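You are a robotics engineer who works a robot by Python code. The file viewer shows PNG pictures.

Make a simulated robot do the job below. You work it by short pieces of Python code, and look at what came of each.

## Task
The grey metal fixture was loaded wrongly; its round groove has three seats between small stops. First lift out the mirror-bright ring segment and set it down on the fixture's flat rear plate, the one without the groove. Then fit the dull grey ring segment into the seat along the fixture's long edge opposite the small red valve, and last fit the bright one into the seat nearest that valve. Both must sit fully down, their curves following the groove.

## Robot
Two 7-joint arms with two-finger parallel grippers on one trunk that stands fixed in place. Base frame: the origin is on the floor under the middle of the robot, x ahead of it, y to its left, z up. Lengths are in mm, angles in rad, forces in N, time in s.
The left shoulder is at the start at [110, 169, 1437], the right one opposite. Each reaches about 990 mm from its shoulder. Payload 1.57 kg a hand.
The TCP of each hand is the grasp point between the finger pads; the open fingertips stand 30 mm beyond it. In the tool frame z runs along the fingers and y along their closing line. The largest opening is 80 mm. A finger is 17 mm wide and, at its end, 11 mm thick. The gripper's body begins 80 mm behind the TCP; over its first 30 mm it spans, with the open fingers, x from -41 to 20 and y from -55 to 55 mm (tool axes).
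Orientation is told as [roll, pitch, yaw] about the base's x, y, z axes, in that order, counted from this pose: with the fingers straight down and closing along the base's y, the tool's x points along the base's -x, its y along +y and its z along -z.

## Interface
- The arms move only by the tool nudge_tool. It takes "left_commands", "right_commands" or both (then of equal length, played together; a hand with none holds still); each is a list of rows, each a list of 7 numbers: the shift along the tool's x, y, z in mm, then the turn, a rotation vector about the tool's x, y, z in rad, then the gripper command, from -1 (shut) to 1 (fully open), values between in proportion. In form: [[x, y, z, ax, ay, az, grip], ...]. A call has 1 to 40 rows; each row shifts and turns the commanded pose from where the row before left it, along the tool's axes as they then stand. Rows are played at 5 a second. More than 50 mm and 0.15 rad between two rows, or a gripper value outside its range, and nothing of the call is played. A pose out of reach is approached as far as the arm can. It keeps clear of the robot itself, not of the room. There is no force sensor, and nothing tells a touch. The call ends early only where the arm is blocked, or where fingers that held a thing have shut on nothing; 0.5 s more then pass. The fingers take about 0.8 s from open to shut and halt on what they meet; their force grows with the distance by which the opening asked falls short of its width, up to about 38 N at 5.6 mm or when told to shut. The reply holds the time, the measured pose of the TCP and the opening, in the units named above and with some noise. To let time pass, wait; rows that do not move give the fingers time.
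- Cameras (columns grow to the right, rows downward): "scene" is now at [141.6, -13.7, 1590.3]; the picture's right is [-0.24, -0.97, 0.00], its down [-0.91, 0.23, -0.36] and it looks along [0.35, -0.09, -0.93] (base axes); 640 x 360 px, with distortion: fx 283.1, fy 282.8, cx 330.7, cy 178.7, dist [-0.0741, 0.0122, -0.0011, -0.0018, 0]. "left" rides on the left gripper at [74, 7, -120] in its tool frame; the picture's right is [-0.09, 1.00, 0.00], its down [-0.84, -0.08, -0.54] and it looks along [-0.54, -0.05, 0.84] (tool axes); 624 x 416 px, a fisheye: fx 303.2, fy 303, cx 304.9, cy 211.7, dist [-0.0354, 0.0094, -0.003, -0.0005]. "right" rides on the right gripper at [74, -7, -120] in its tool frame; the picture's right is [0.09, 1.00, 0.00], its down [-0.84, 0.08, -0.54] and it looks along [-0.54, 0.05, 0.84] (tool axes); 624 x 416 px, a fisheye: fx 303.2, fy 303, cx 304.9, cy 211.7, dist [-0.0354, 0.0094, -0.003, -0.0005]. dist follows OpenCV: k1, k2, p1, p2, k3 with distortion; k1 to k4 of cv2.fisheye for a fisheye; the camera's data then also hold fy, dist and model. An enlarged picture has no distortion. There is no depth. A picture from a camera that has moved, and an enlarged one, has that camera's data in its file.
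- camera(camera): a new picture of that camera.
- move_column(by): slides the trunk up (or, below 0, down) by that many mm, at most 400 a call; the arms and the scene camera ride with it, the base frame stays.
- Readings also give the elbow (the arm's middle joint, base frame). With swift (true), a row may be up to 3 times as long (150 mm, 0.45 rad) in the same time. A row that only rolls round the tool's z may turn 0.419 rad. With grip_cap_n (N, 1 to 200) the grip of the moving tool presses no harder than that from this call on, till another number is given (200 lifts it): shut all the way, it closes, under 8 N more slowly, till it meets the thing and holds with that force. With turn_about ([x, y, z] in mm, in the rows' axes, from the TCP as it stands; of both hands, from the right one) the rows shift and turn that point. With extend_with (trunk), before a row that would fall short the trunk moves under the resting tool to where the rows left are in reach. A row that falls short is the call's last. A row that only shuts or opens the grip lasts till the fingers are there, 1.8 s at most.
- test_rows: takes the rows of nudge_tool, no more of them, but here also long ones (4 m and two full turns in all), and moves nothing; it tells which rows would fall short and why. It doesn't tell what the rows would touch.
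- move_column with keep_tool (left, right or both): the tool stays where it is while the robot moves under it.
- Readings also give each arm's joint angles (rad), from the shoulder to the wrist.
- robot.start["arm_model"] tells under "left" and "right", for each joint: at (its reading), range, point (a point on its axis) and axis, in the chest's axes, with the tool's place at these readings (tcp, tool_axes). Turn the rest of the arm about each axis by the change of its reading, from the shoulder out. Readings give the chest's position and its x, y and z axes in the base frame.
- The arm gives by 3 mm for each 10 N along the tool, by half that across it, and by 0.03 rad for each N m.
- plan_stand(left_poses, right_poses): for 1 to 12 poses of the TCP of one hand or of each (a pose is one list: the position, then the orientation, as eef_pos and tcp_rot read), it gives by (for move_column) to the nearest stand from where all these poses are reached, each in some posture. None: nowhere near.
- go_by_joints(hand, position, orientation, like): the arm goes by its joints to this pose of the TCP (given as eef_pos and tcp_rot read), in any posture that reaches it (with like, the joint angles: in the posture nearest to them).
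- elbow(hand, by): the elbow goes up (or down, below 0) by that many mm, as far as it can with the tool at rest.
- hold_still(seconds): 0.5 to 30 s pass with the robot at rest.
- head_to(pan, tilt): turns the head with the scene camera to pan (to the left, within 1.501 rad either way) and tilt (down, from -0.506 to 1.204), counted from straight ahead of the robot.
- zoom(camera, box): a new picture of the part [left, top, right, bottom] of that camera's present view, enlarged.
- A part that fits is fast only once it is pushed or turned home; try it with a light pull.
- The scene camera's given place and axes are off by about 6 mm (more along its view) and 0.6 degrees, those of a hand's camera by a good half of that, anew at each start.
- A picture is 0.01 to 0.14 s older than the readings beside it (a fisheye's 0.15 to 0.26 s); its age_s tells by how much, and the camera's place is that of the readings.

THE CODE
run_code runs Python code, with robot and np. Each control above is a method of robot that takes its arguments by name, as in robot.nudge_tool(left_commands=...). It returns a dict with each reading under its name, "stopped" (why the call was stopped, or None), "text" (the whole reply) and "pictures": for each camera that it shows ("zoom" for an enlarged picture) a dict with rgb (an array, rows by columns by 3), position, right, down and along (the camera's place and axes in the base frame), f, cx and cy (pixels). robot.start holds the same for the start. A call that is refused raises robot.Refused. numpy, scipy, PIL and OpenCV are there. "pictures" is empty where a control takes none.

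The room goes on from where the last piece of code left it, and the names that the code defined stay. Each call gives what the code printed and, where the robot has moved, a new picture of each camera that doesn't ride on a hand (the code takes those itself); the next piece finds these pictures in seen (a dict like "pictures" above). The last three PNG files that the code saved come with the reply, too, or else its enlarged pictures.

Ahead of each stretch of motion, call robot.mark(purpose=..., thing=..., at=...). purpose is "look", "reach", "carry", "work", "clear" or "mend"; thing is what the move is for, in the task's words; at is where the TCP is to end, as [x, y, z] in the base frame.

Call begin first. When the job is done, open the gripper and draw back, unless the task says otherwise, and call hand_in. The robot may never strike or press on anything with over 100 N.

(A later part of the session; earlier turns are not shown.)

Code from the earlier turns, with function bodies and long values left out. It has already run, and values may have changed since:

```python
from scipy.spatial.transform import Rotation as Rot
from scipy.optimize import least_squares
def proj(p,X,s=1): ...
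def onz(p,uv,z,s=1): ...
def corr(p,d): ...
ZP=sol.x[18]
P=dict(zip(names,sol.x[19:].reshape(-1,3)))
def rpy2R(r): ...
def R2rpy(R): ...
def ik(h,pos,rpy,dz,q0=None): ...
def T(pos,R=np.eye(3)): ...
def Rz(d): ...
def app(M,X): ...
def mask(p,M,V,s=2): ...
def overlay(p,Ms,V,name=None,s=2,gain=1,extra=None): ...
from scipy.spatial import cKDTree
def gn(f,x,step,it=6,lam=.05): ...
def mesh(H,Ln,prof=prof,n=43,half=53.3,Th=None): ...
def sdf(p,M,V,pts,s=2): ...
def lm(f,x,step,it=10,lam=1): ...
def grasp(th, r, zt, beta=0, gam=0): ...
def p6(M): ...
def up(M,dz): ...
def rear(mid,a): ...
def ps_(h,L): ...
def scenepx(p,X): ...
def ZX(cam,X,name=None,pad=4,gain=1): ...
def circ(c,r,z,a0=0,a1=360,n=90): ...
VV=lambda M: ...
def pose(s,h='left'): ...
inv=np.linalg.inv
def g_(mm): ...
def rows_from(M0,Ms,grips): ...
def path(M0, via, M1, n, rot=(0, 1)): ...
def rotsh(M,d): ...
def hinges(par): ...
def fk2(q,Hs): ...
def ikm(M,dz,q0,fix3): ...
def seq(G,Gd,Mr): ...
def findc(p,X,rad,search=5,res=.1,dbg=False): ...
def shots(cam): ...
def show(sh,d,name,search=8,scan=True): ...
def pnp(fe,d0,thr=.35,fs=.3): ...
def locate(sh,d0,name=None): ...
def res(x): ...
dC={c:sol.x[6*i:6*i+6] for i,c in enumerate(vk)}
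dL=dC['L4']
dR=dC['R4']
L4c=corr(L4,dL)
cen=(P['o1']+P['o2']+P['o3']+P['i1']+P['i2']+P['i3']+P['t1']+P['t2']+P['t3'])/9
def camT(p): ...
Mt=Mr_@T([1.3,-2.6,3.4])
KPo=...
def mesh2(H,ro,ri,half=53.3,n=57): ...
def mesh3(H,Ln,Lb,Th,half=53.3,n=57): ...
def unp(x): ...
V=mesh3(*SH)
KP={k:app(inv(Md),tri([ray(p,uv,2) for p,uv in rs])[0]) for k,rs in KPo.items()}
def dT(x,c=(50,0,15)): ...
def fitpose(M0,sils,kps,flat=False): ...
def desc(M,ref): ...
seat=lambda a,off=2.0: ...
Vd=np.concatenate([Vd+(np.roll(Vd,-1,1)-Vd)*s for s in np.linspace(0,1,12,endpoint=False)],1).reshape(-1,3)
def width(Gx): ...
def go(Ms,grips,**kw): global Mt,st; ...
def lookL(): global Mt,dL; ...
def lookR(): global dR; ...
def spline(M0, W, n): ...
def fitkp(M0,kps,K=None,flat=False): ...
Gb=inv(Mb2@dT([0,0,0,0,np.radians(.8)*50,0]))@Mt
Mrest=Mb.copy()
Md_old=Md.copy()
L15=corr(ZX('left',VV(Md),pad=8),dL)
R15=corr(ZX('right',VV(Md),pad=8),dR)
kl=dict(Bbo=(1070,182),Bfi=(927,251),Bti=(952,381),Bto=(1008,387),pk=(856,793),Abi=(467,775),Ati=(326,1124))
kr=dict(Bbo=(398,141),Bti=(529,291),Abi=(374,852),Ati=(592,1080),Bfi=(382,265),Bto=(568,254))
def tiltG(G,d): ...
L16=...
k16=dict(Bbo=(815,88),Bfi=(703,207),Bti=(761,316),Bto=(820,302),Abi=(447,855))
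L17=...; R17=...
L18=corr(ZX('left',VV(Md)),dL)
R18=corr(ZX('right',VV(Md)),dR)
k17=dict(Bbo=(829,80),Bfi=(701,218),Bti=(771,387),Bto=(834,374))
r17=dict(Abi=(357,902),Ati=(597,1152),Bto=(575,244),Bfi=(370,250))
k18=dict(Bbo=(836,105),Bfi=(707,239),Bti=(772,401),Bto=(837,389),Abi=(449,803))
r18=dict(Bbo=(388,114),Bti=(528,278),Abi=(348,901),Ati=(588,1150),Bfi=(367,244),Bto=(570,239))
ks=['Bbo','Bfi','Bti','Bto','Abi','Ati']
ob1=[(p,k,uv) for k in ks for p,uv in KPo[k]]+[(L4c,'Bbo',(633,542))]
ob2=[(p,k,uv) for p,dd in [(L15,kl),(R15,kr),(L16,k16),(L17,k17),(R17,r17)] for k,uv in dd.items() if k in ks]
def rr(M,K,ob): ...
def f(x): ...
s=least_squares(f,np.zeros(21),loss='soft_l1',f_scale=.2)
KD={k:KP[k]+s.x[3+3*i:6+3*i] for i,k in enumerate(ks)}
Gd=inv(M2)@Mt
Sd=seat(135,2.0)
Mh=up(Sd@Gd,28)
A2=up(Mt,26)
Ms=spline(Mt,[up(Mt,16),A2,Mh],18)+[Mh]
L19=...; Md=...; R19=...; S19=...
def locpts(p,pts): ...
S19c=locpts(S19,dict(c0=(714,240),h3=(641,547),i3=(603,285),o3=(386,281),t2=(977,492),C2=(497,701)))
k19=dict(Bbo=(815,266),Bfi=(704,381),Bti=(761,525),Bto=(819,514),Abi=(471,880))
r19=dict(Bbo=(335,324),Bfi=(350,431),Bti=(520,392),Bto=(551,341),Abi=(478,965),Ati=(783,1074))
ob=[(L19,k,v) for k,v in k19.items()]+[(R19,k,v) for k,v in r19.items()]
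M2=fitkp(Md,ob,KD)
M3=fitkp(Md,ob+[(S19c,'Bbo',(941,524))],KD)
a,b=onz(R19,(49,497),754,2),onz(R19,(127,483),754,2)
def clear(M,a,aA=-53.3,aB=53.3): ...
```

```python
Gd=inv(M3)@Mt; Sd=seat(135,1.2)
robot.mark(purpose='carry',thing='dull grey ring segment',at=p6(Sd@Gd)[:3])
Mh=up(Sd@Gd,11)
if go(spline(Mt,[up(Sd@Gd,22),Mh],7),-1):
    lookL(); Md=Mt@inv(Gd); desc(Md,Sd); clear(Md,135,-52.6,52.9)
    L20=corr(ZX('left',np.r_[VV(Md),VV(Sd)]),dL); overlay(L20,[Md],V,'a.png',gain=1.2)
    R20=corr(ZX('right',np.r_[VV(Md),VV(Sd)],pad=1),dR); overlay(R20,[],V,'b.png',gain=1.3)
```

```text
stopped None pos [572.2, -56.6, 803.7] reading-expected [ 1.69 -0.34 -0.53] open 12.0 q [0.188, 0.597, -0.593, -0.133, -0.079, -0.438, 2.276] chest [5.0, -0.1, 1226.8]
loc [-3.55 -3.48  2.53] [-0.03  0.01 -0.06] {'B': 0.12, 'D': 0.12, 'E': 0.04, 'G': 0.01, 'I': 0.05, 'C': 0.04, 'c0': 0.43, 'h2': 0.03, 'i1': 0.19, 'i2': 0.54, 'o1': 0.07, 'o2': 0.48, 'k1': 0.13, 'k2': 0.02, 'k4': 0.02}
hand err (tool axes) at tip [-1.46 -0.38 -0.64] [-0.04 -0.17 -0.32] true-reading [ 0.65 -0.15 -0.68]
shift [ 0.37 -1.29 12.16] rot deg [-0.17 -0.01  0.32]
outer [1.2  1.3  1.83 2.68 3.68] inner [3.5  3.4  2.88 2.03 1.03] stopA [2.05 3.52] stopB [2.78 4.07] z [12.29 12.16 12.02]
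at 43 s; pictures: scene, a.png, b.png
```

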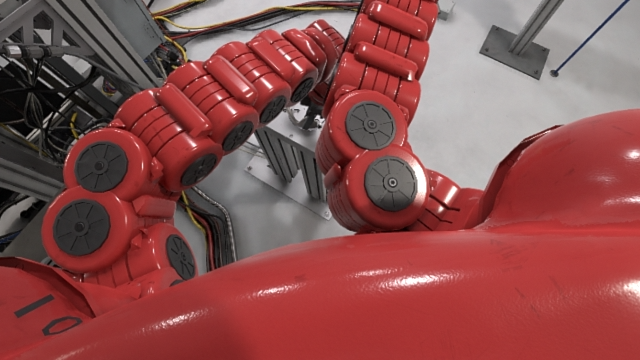

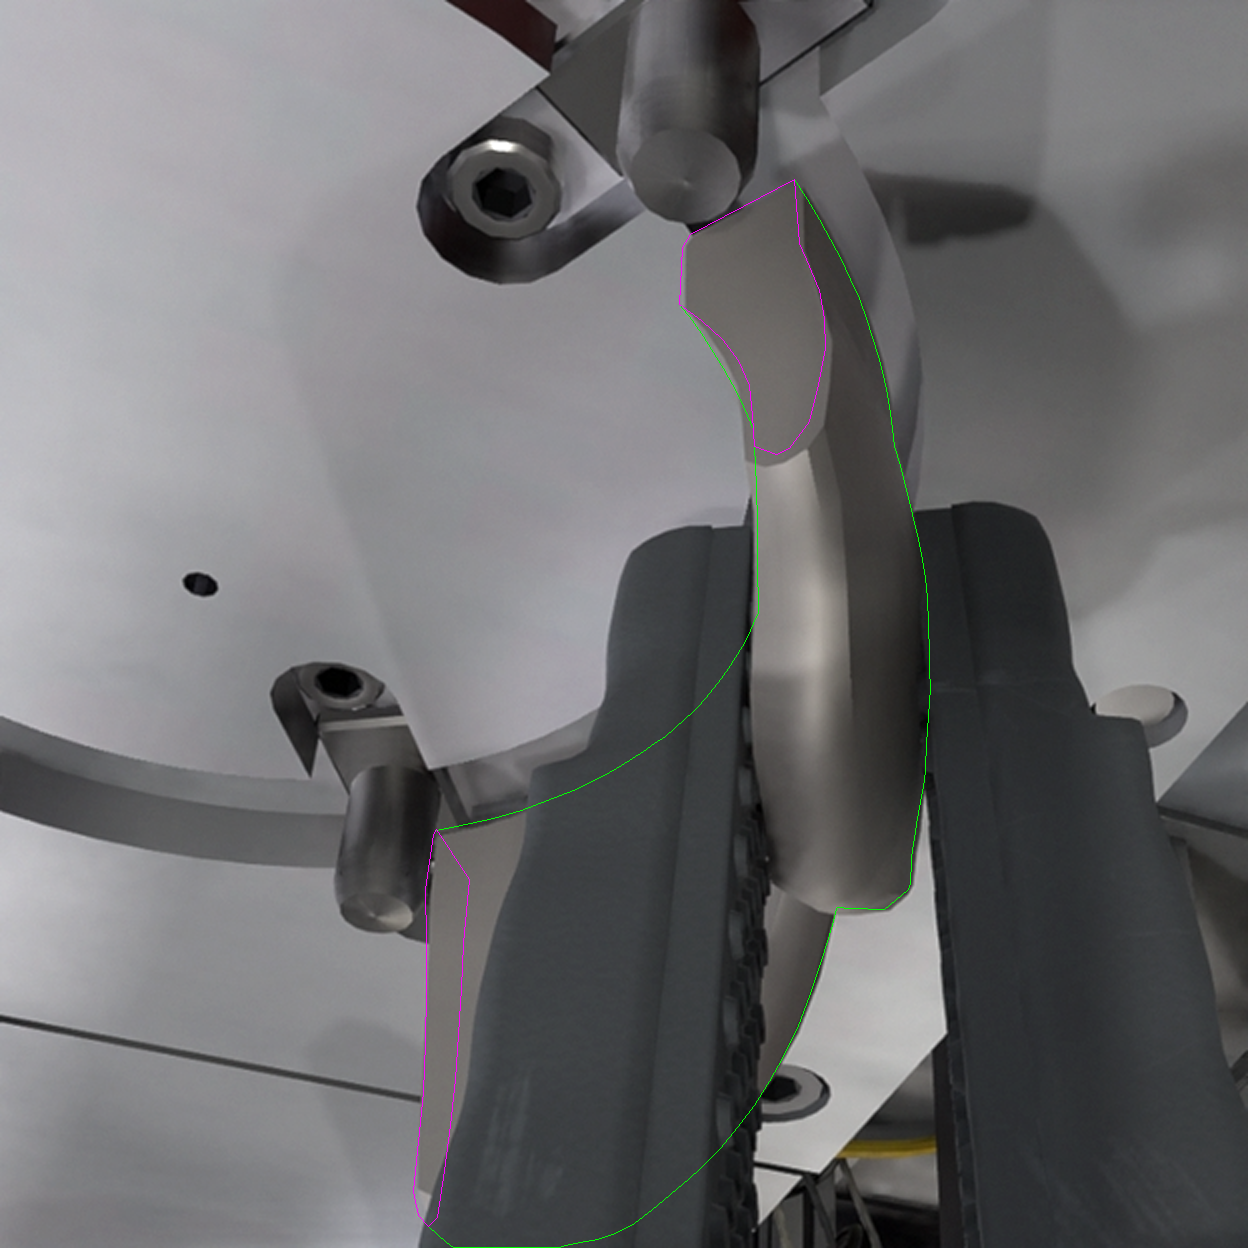

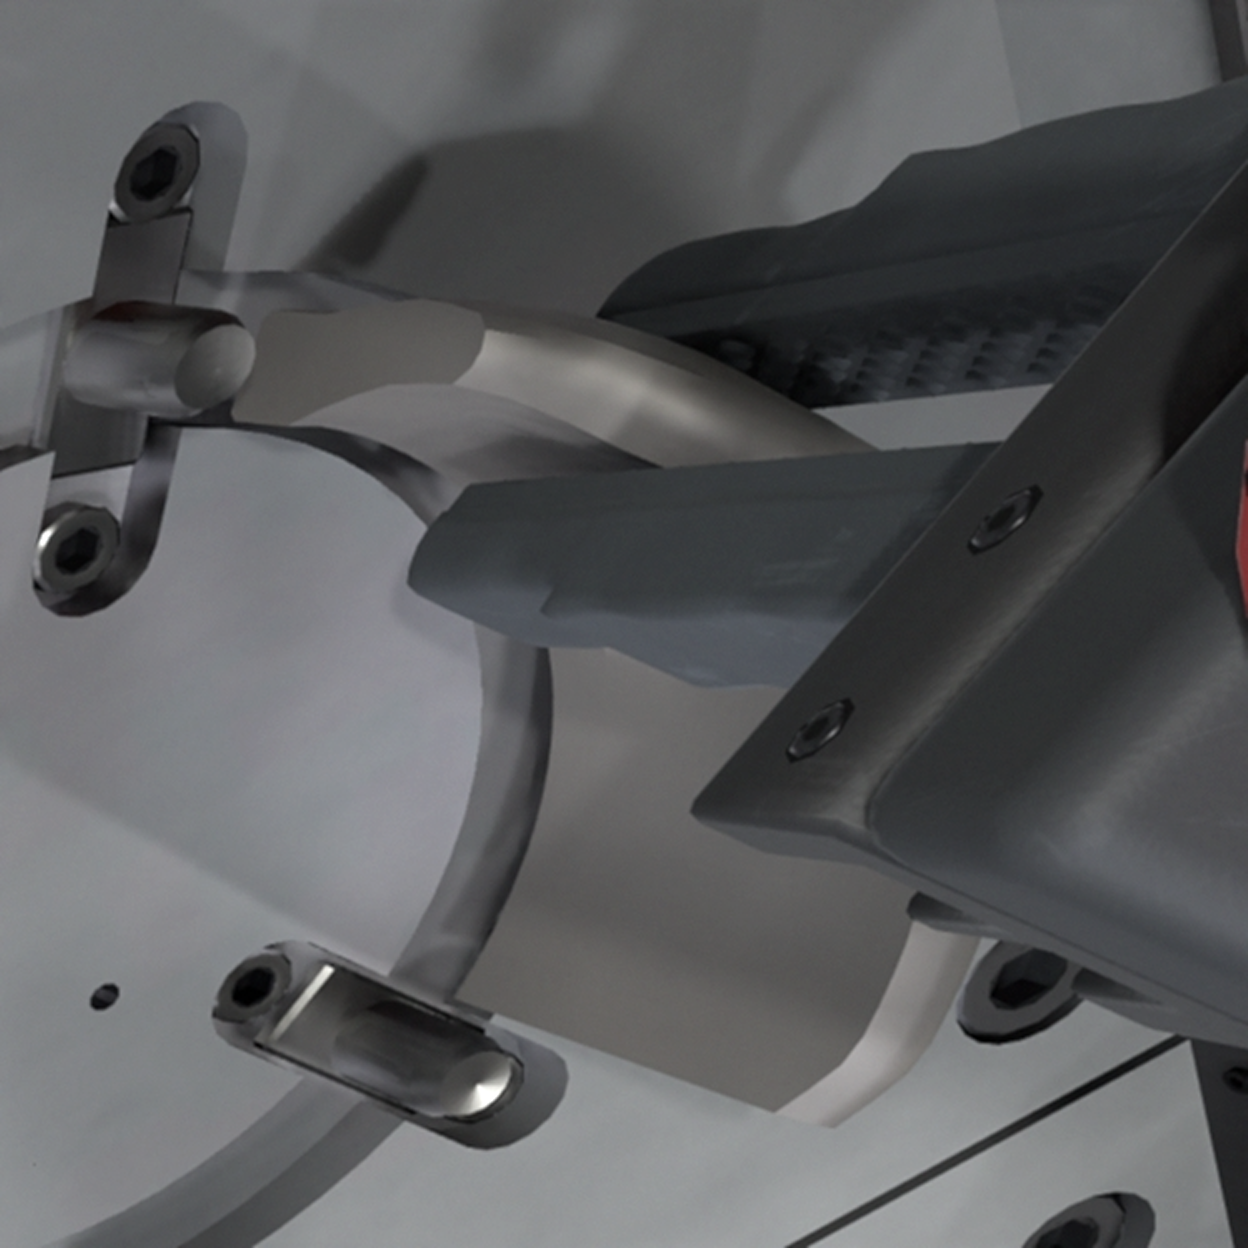

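```python
def blend(A,B,w):
    return T(A[:3,3]*(1-w)+B[:3,3]*w,Rot.from_rotvec(w*Rot.from_matrix(B[:3,:3]@A[:3,:3].T).as_rotvec()).as_matrix()@A[:3,:3])
Me=blend(up(Mt,-12.16),Sd@Gd,.7)
if go(spline(Mt,[up(Me,9),up(Me,-1.0)],7),-1):
    lookL(); Md=Mt@inv(Gd); desc(Md,Sd); clear(Md,135,-52.6,52.9)
    L21=corr(ZX('left',np.r_[VV(Md),VV(Sd)]),dL); overlay(L21,[Md],V,'a.png',gain=1.2)
    R21=corr(ZX('right',np.r_[VV(Md),VV(Sd)],pad=1),dR); overlay(R21,[],V,'b.png',gain=1.3)
    S21=corr(ZX('scene',np.r_[VV(Md),VV(Sd)],pad=6),dC['S']); overlay(S21,[],V,'c.png')
```

```text
stopped None pos [571.4, -56.4, 794.4] reading-expected [-0.31  0.87  3.8 ] open 12.0 q [0.161, 0.586, -0.574, -0.138, -0.113, -0.428, 2.274] chest [4.6, -0.0, 1226.9]
loc [-4.64 -4.64  1.14] [ 0.1  -0.07 -0.01] {'B': 0.17, 'D': 0.16, 'E': 0.04, 'G': 0.01, 'I': 0.04, 'C': 0.06, 'c0': 0.41, 'h2': 0.02, 'i1': 0.22, 'i2': 0.3, 'o1': 0.06, 'o2': 0.35, 'k1': 0.15, 'k2': 0.01, 'k4': 0.02}
hand err (tool axes) at tip [-0.54 -0.73 -1.39] [-0.03  0.05  0.35] true-reading [ 1.66 -1.16 -2.97]
shift [-0.57 -0.7   0.46] rot deg [ 0.05 -0.11 -0.22]
outer [2.61 2.61 2.77 3.06 3.42] inner [2.09 2.09 1.93 1.64 1.28] stopA [1.29 2.65] stopB [1.93 3.32] z [0.39 0.47 0.47]
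at 45 s; pictures: scene, a.png, b.png, c.png
```

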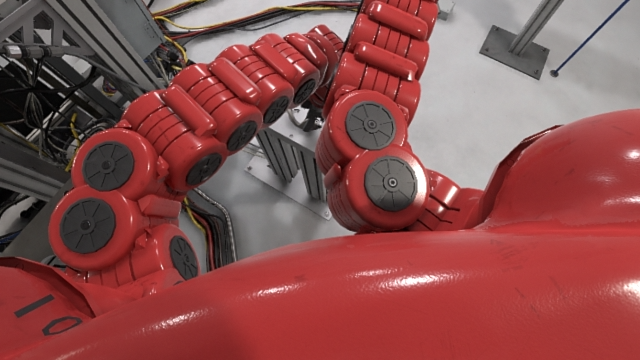

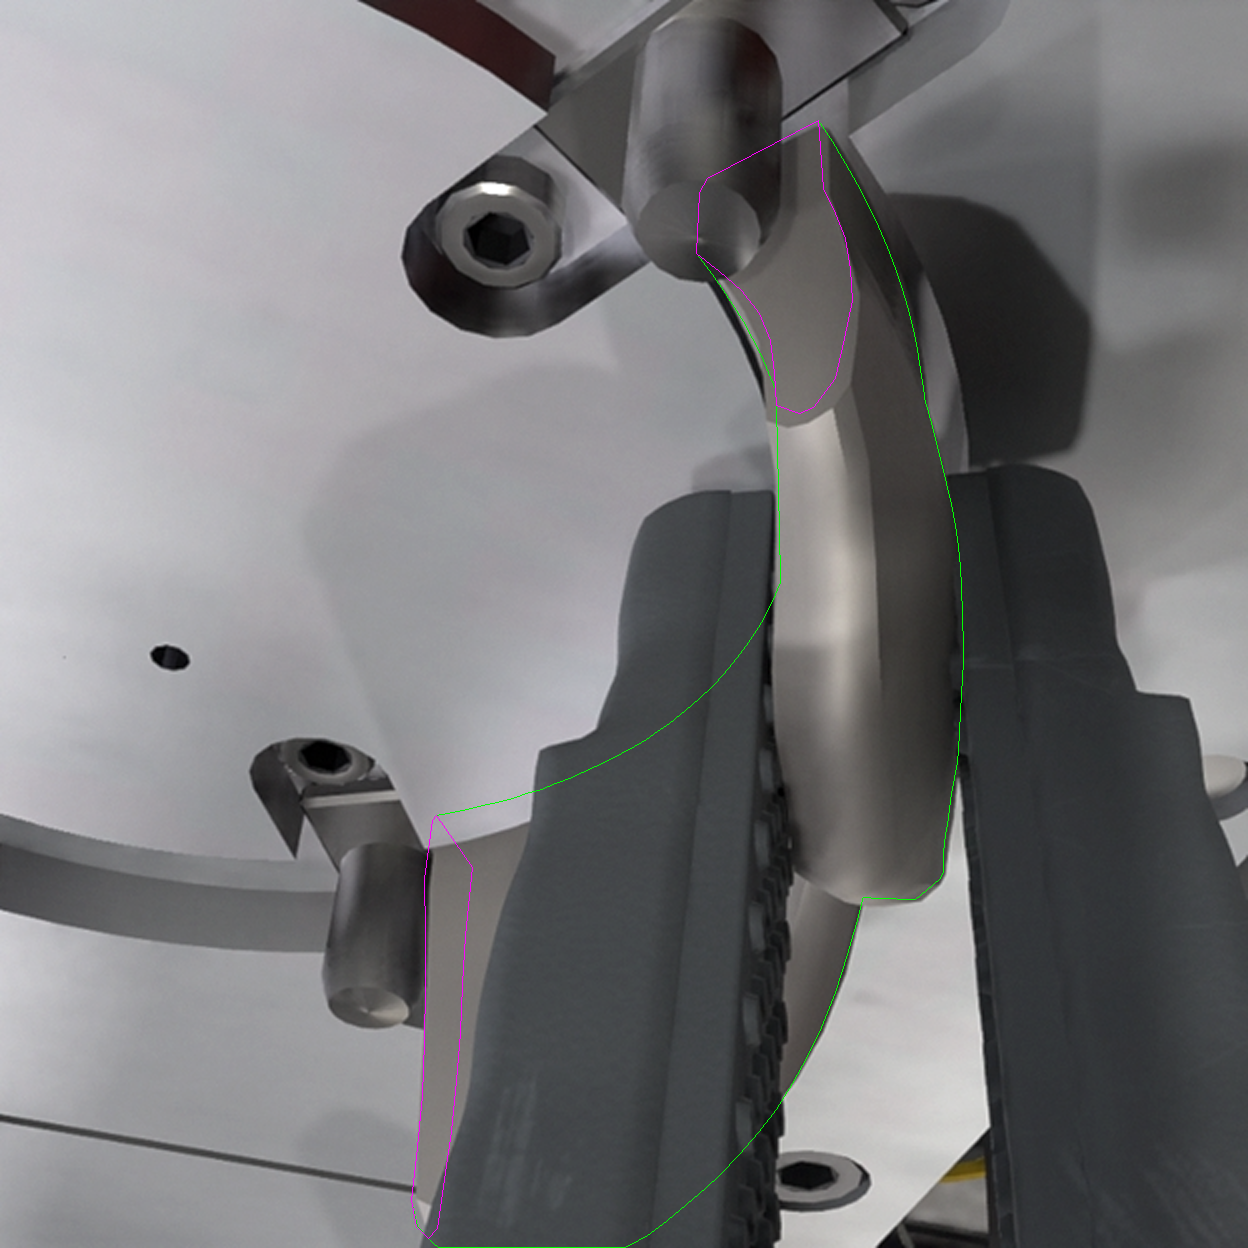

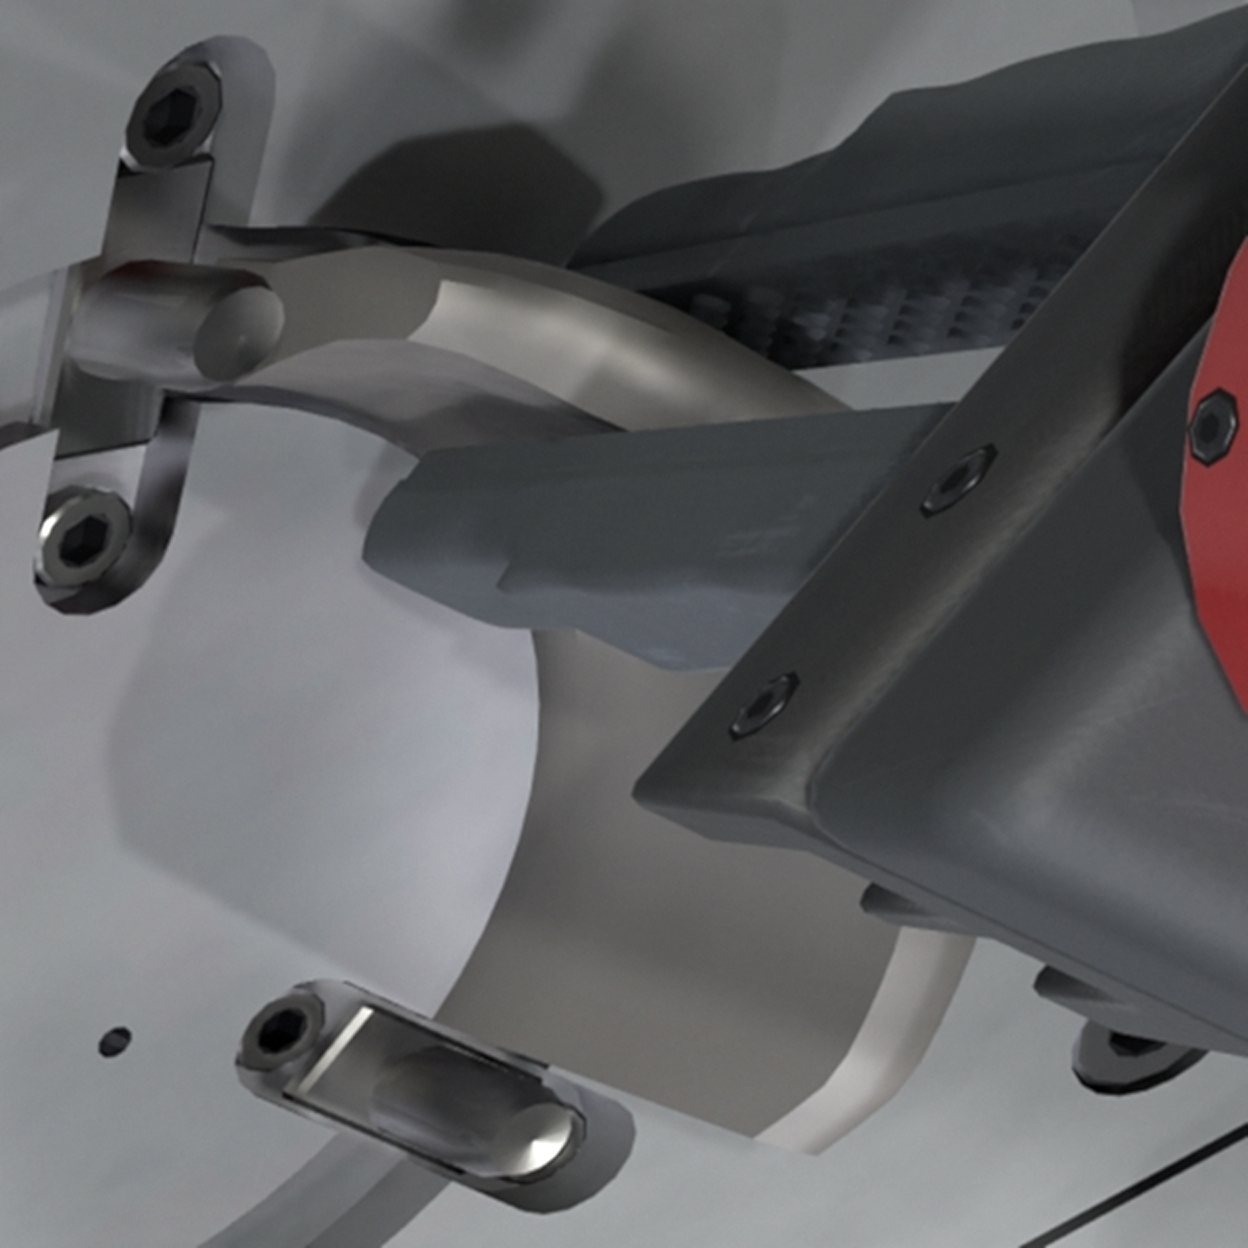

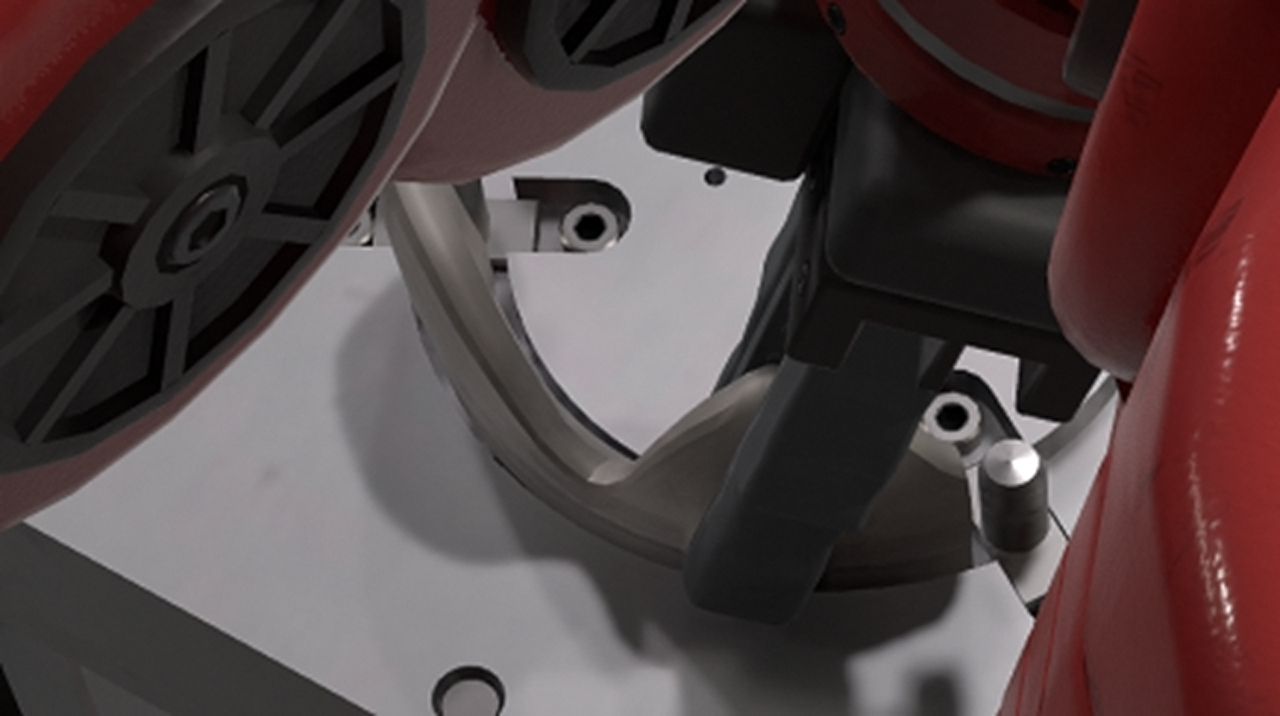

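```python
robot.mark(purpose='clear',thing='dull grey ring segment',at=p6(up(Mt,45))[:3])
go([Mt,Mt],[g_(18),g_(32)])
lookL()
L22=corr(ZX('left',VV(Sd)),dL); overlay(L22,[],V,'a.png',gain=1.2)
lookR()
R22=corr(ZX('right',VV(Sd),pad=1),dR); overlay(R22,[],V,'b.png',gain=1.3)
L23=corr(ZX('left',VV(Mrest),pad=10),dL); overlay(L23,[Mrest],V,'c.png',gain=1.2);
```

```text
stopped None pos [572.7, -55.4, 792.3] reading-expected [ 1.3  1.  -2.1] open 31.8 q [0.154, 0.583, -0.567, -0.138, -0.12, -0.428, 2.272] chest [4.6, -0.1, 1226.8]
loc [-5.04 -5.19  1.57] [ 0.02 -0.05 -0.18] {'B': 0.03, 'D': 0.15, 'E': 0.03, 'F': 0.04, 'G': 0.02, 'I': 0.03, 'C': 0.05, 'c0': 0.43, 'h2': 0.02, 'i1': 0.22, 'i2': 0.42, 'o1': 0.05, 'o2': 0.24, 'k2': 0.02, 'k4': 0.03}
hand err (tool axes) at tip [ 0.65 -0.3   1.9 ] [-0.11 -0.12  0.07] true-reading [ 0.72 -2.3  -2.88]
loc [-2.37  1.87 -0.38] [0.19 0.11 0.06] {'A': 0.05, 'E': 0.03, 'F': 0.04, 'G': 0.03, 'H': 0.04, 'I': 0.1, 'C': 0.04, 'c0': 0.12, 'h1': 0.03, 'h2': 0.03, 'i1': 0.15, 'i2': 0.56, 'i3': 0.88, 'o1': 0.05, 'o2': 0.15, 'k1': 0.12, 'k2': 0.05, 'k4': 0.04}
at 46 s; pictures: scene, a.png, b.png, c.png
```

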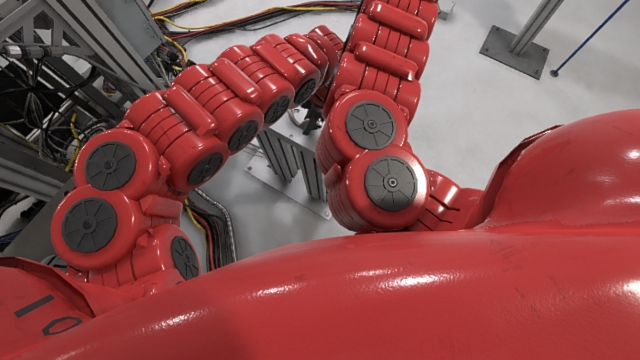

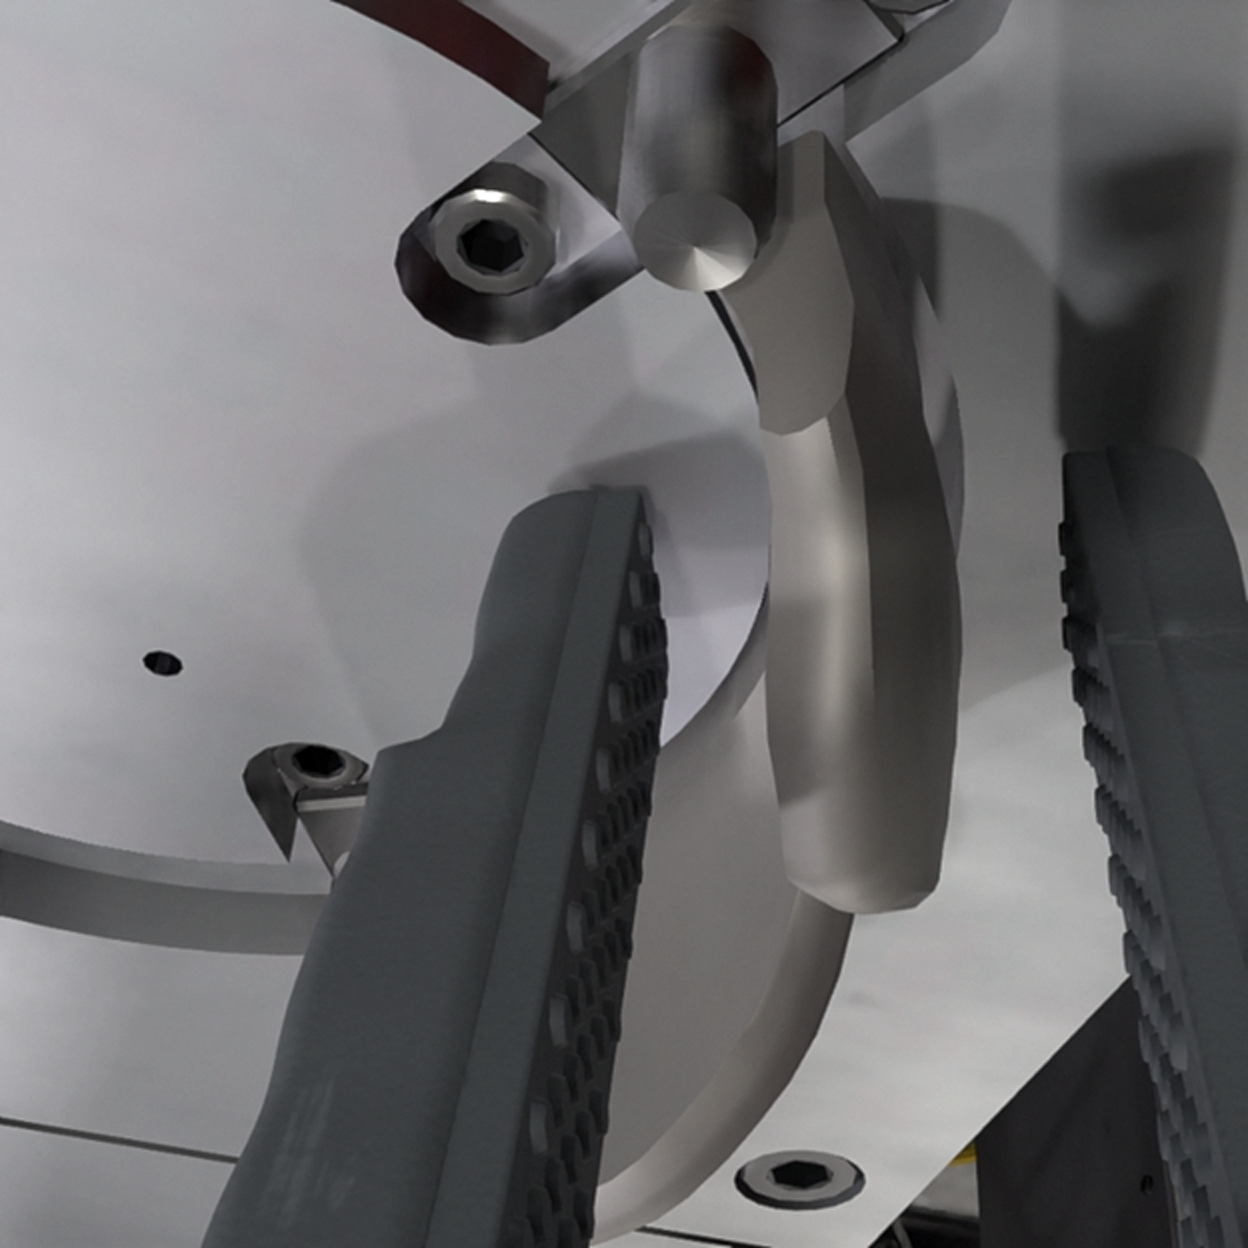

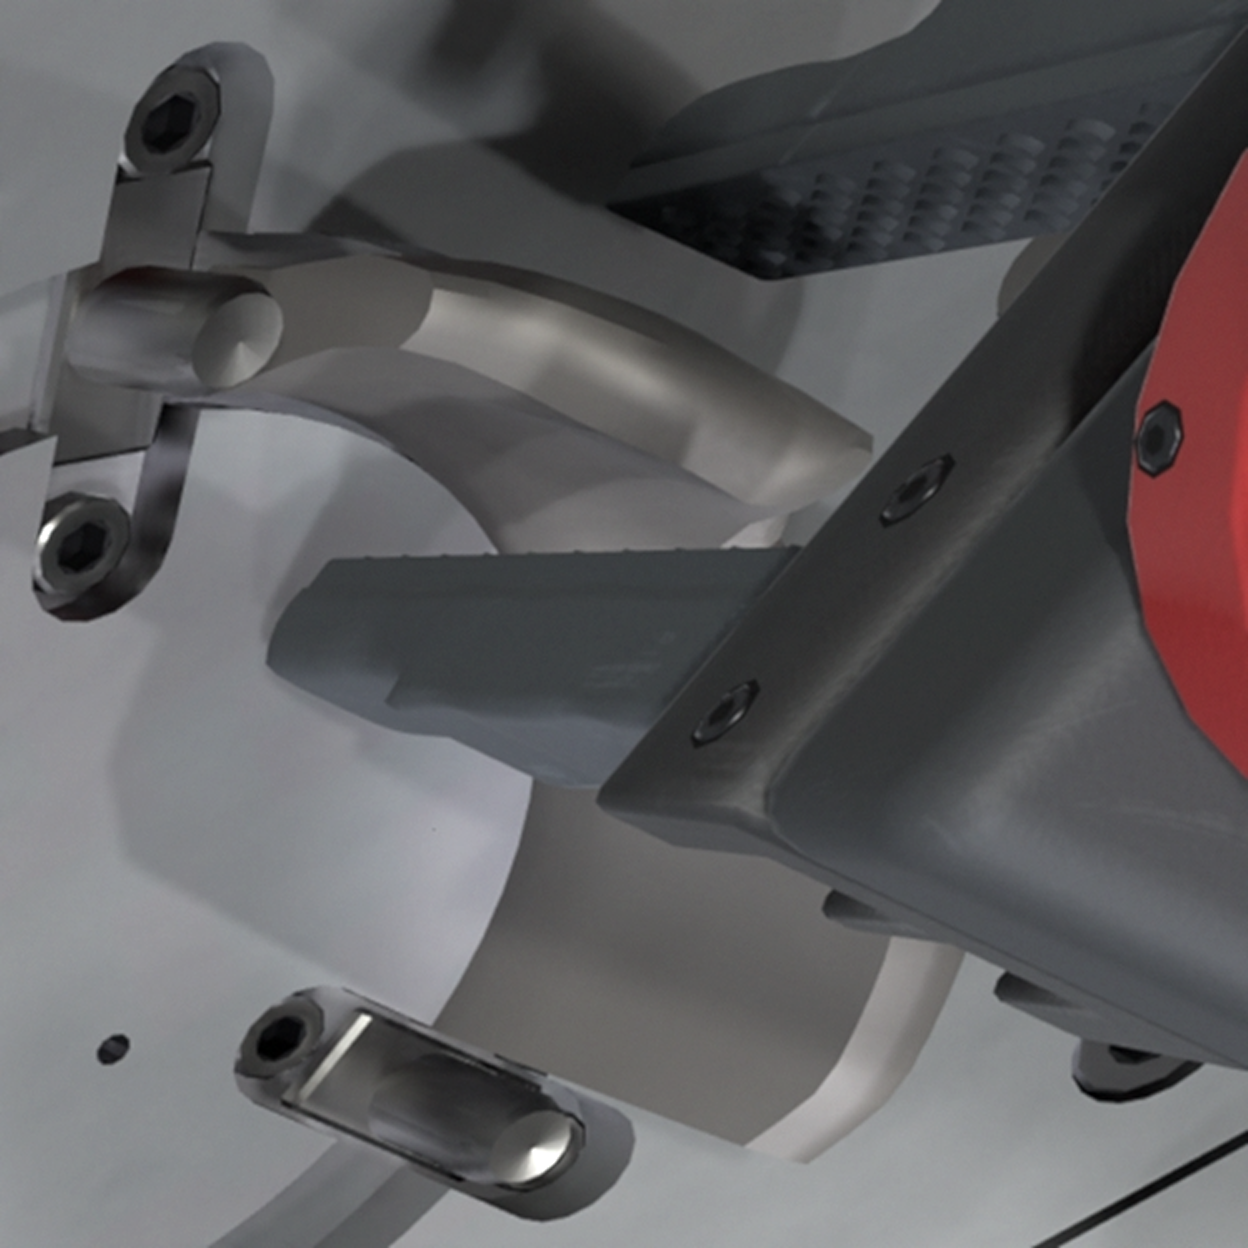

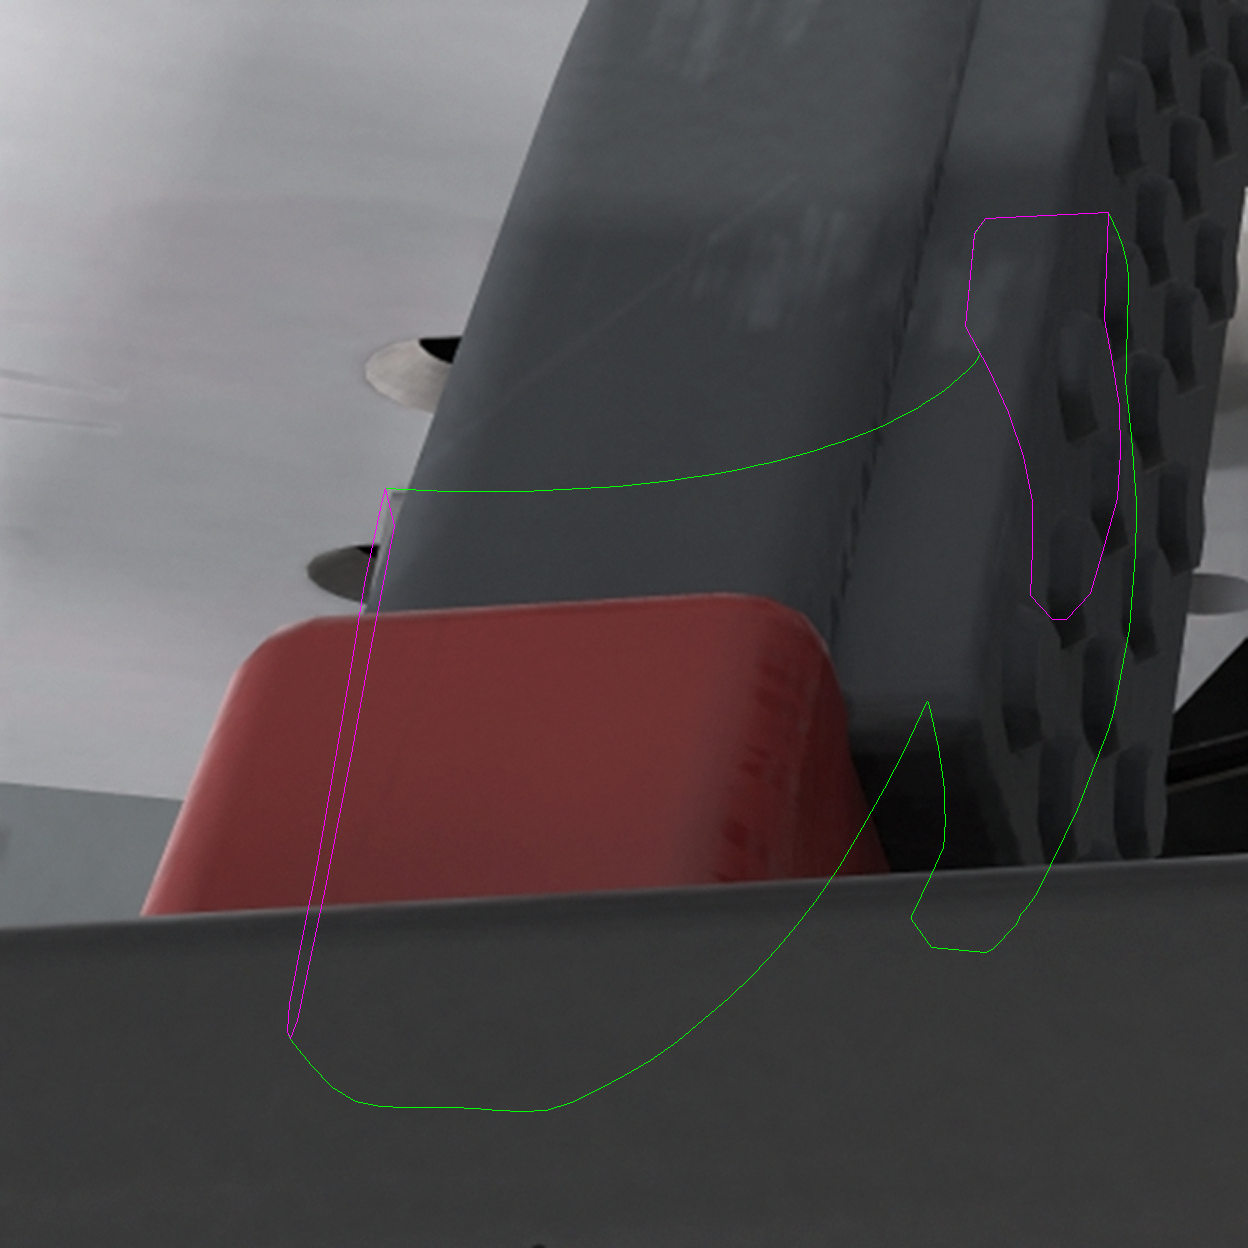

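```python
ob=[(L22,k,v) for k,v in dict(Bbo=(823,132),Bti=(761,429),Bto=(828,417)).items()]+[(R22,k,v) for k,v in dict(Bti=(399,349),Bto=(434,288),Ati=(745,1146)).items()]
Md=fitkp(Sd,ob,KD,flat=True); desc(Md,Sd); clear(Md,135,-52.6,52.9)
def fingers(op):
    x,y,z=np.meshgrid(np.linspace(-8.5,8.5,5),np.linspace(0,1,4),np.linspace(-40,30,24)); y=op/2+y*np.interp(z,[-40,0,8,30],[20,17,11,11])
    a=np.stack([x.ravel(),y.ravel(),z.ravel()],1); return np.r_[a,a*[1,-1,1]]
tree=cKDTree(Vd[::3])
def gap(Ms,pts,Mo): return np.array([tree.query(app(inv(Mo)@M,pts))[0].min() for M in Ms]).round(0)
Gb2=up(Gb,.5); Mp=up(Mrest@Gb2,48)
A1=up(Mt,36); A2=blend(up(Mt,62),up(Mp,6),.13); A3=blend(up(Mt,62),up(Mp,8),.85)
Ms=spline(Mt,[A1,A2,A3,Mp],22)
print(gap(Ms,fingers(32),Md)); print(gap(Ms,fingers(32),Mrest))
Sb=seat(15,1.2)
Sx=Ms+[Mrest@Gb2,up(Mrest@Gb2,30),up(Sb@Gb2,30),up(Sb@Gb2,-5),up(Sb@Gb2,80)]; t=robot.test_rows(left_commands=rows_from(Mt,Sx,[0]*len(Sx)))['text']; print(t)
if t.startswith('every') and min(gap(Ms,fingers(32),Md).min(),gap(Ms,fingers(32),Mrest).min())>=6:
    robot.mark(purpose='reach',thing='mirror-bright ring segment',at=p6(Mrest@Gb2)[:3])
    if go(Ms,g_(32)):
        lookL()
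        L24=corr(ZX('left',VV(Mrest)),dL); overlay(L24,[Mrest],V,'a.png',gain=1.2)
        lookR()
        R24=corr(ZX('right',VV(Mrest),pad=3),dR); overlay(R24,[],V,'b.png',gain=1.3)
        R25=corr(ZX('right',np.r_[VV(Md),circ(cen,70,ZP)],pad=1),dR); overlay(R25,[Md],V,'c.png',gain=1.3)
```

```text
res [-0.43 -0.24  0.23 -0.04  0.03  0.02  0.09 -0.19  0.03  0.23  0.06  0.12]
shift [-0.61 -0.92  0.  ] rot deg [ 0.    0.   -0.16]
outer [2.42 2.53 2.81 3.21 3.66] inner [2.28 2.17 1.89 1.49 1.04] stopA [1.17 2.55] stopB [1.97 3.35] z [0. 0. 0.]
[  8.   8.   8.   9.  11.  14.  20.  27.  31.  29.  27.  28.  37.  51.  65.  78.  88.  96. 102. 107. 110. 112.]
[146. 146. 146. 146. 147. 146. 142. 135. 125. 114.  99.  84.  68.  56.  44.  35.  30.  28.  25.  23.  21.  20.]
every row is in reach
stopped None pos [693.4, 97.1, 851.1] reading-expected [-2.66 -0.75  0.63] open 31.8 q [0.562, 0.44, -0.497, 0.089, -0.323, -0.571, 1.176] chest [5.6, 0.5, 1225.6]
loc [-2.28 -1.32  3.24] [-0.07 -0.21 -0.14] {'B': 0.06, 'E': 0.09, 'F': 0.04, 'G': 0.04, 'H': 0.09, 'I': 0.17, 'k1': 0.07, 'k2': 0.01, 'k4': 0.06}
hand err (tool axes) at tip [-1.75  2.27 -0.63] [ 0.25 -0.15 -0.39] true-reading [ 2.67  1.19 -2.41]
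loc [-2.31  1.81 -0.33] [0.2  0.12 0.06] {'A': 0.05, 'B': 0.07, 'D': 0.08, 'E': 0.03, 'F': 0.06, 'G': 0.03, 'H': 0.03, 'I': 0.1, 'C': 0.03, 'C2': 0.09, 'c0': 0.12, 'h1': 0.02, 'h2': 0.01, 'i1': 0.03, 'i2': 0.61, 'i3': 0.91, 'o1': 0.07, 'o2': 0.13, 'k1': 0.11, 'k2': 0.05, 'k4': 0.05}
at 54 s; pictures: scene, a.png, b.png, c.png
```

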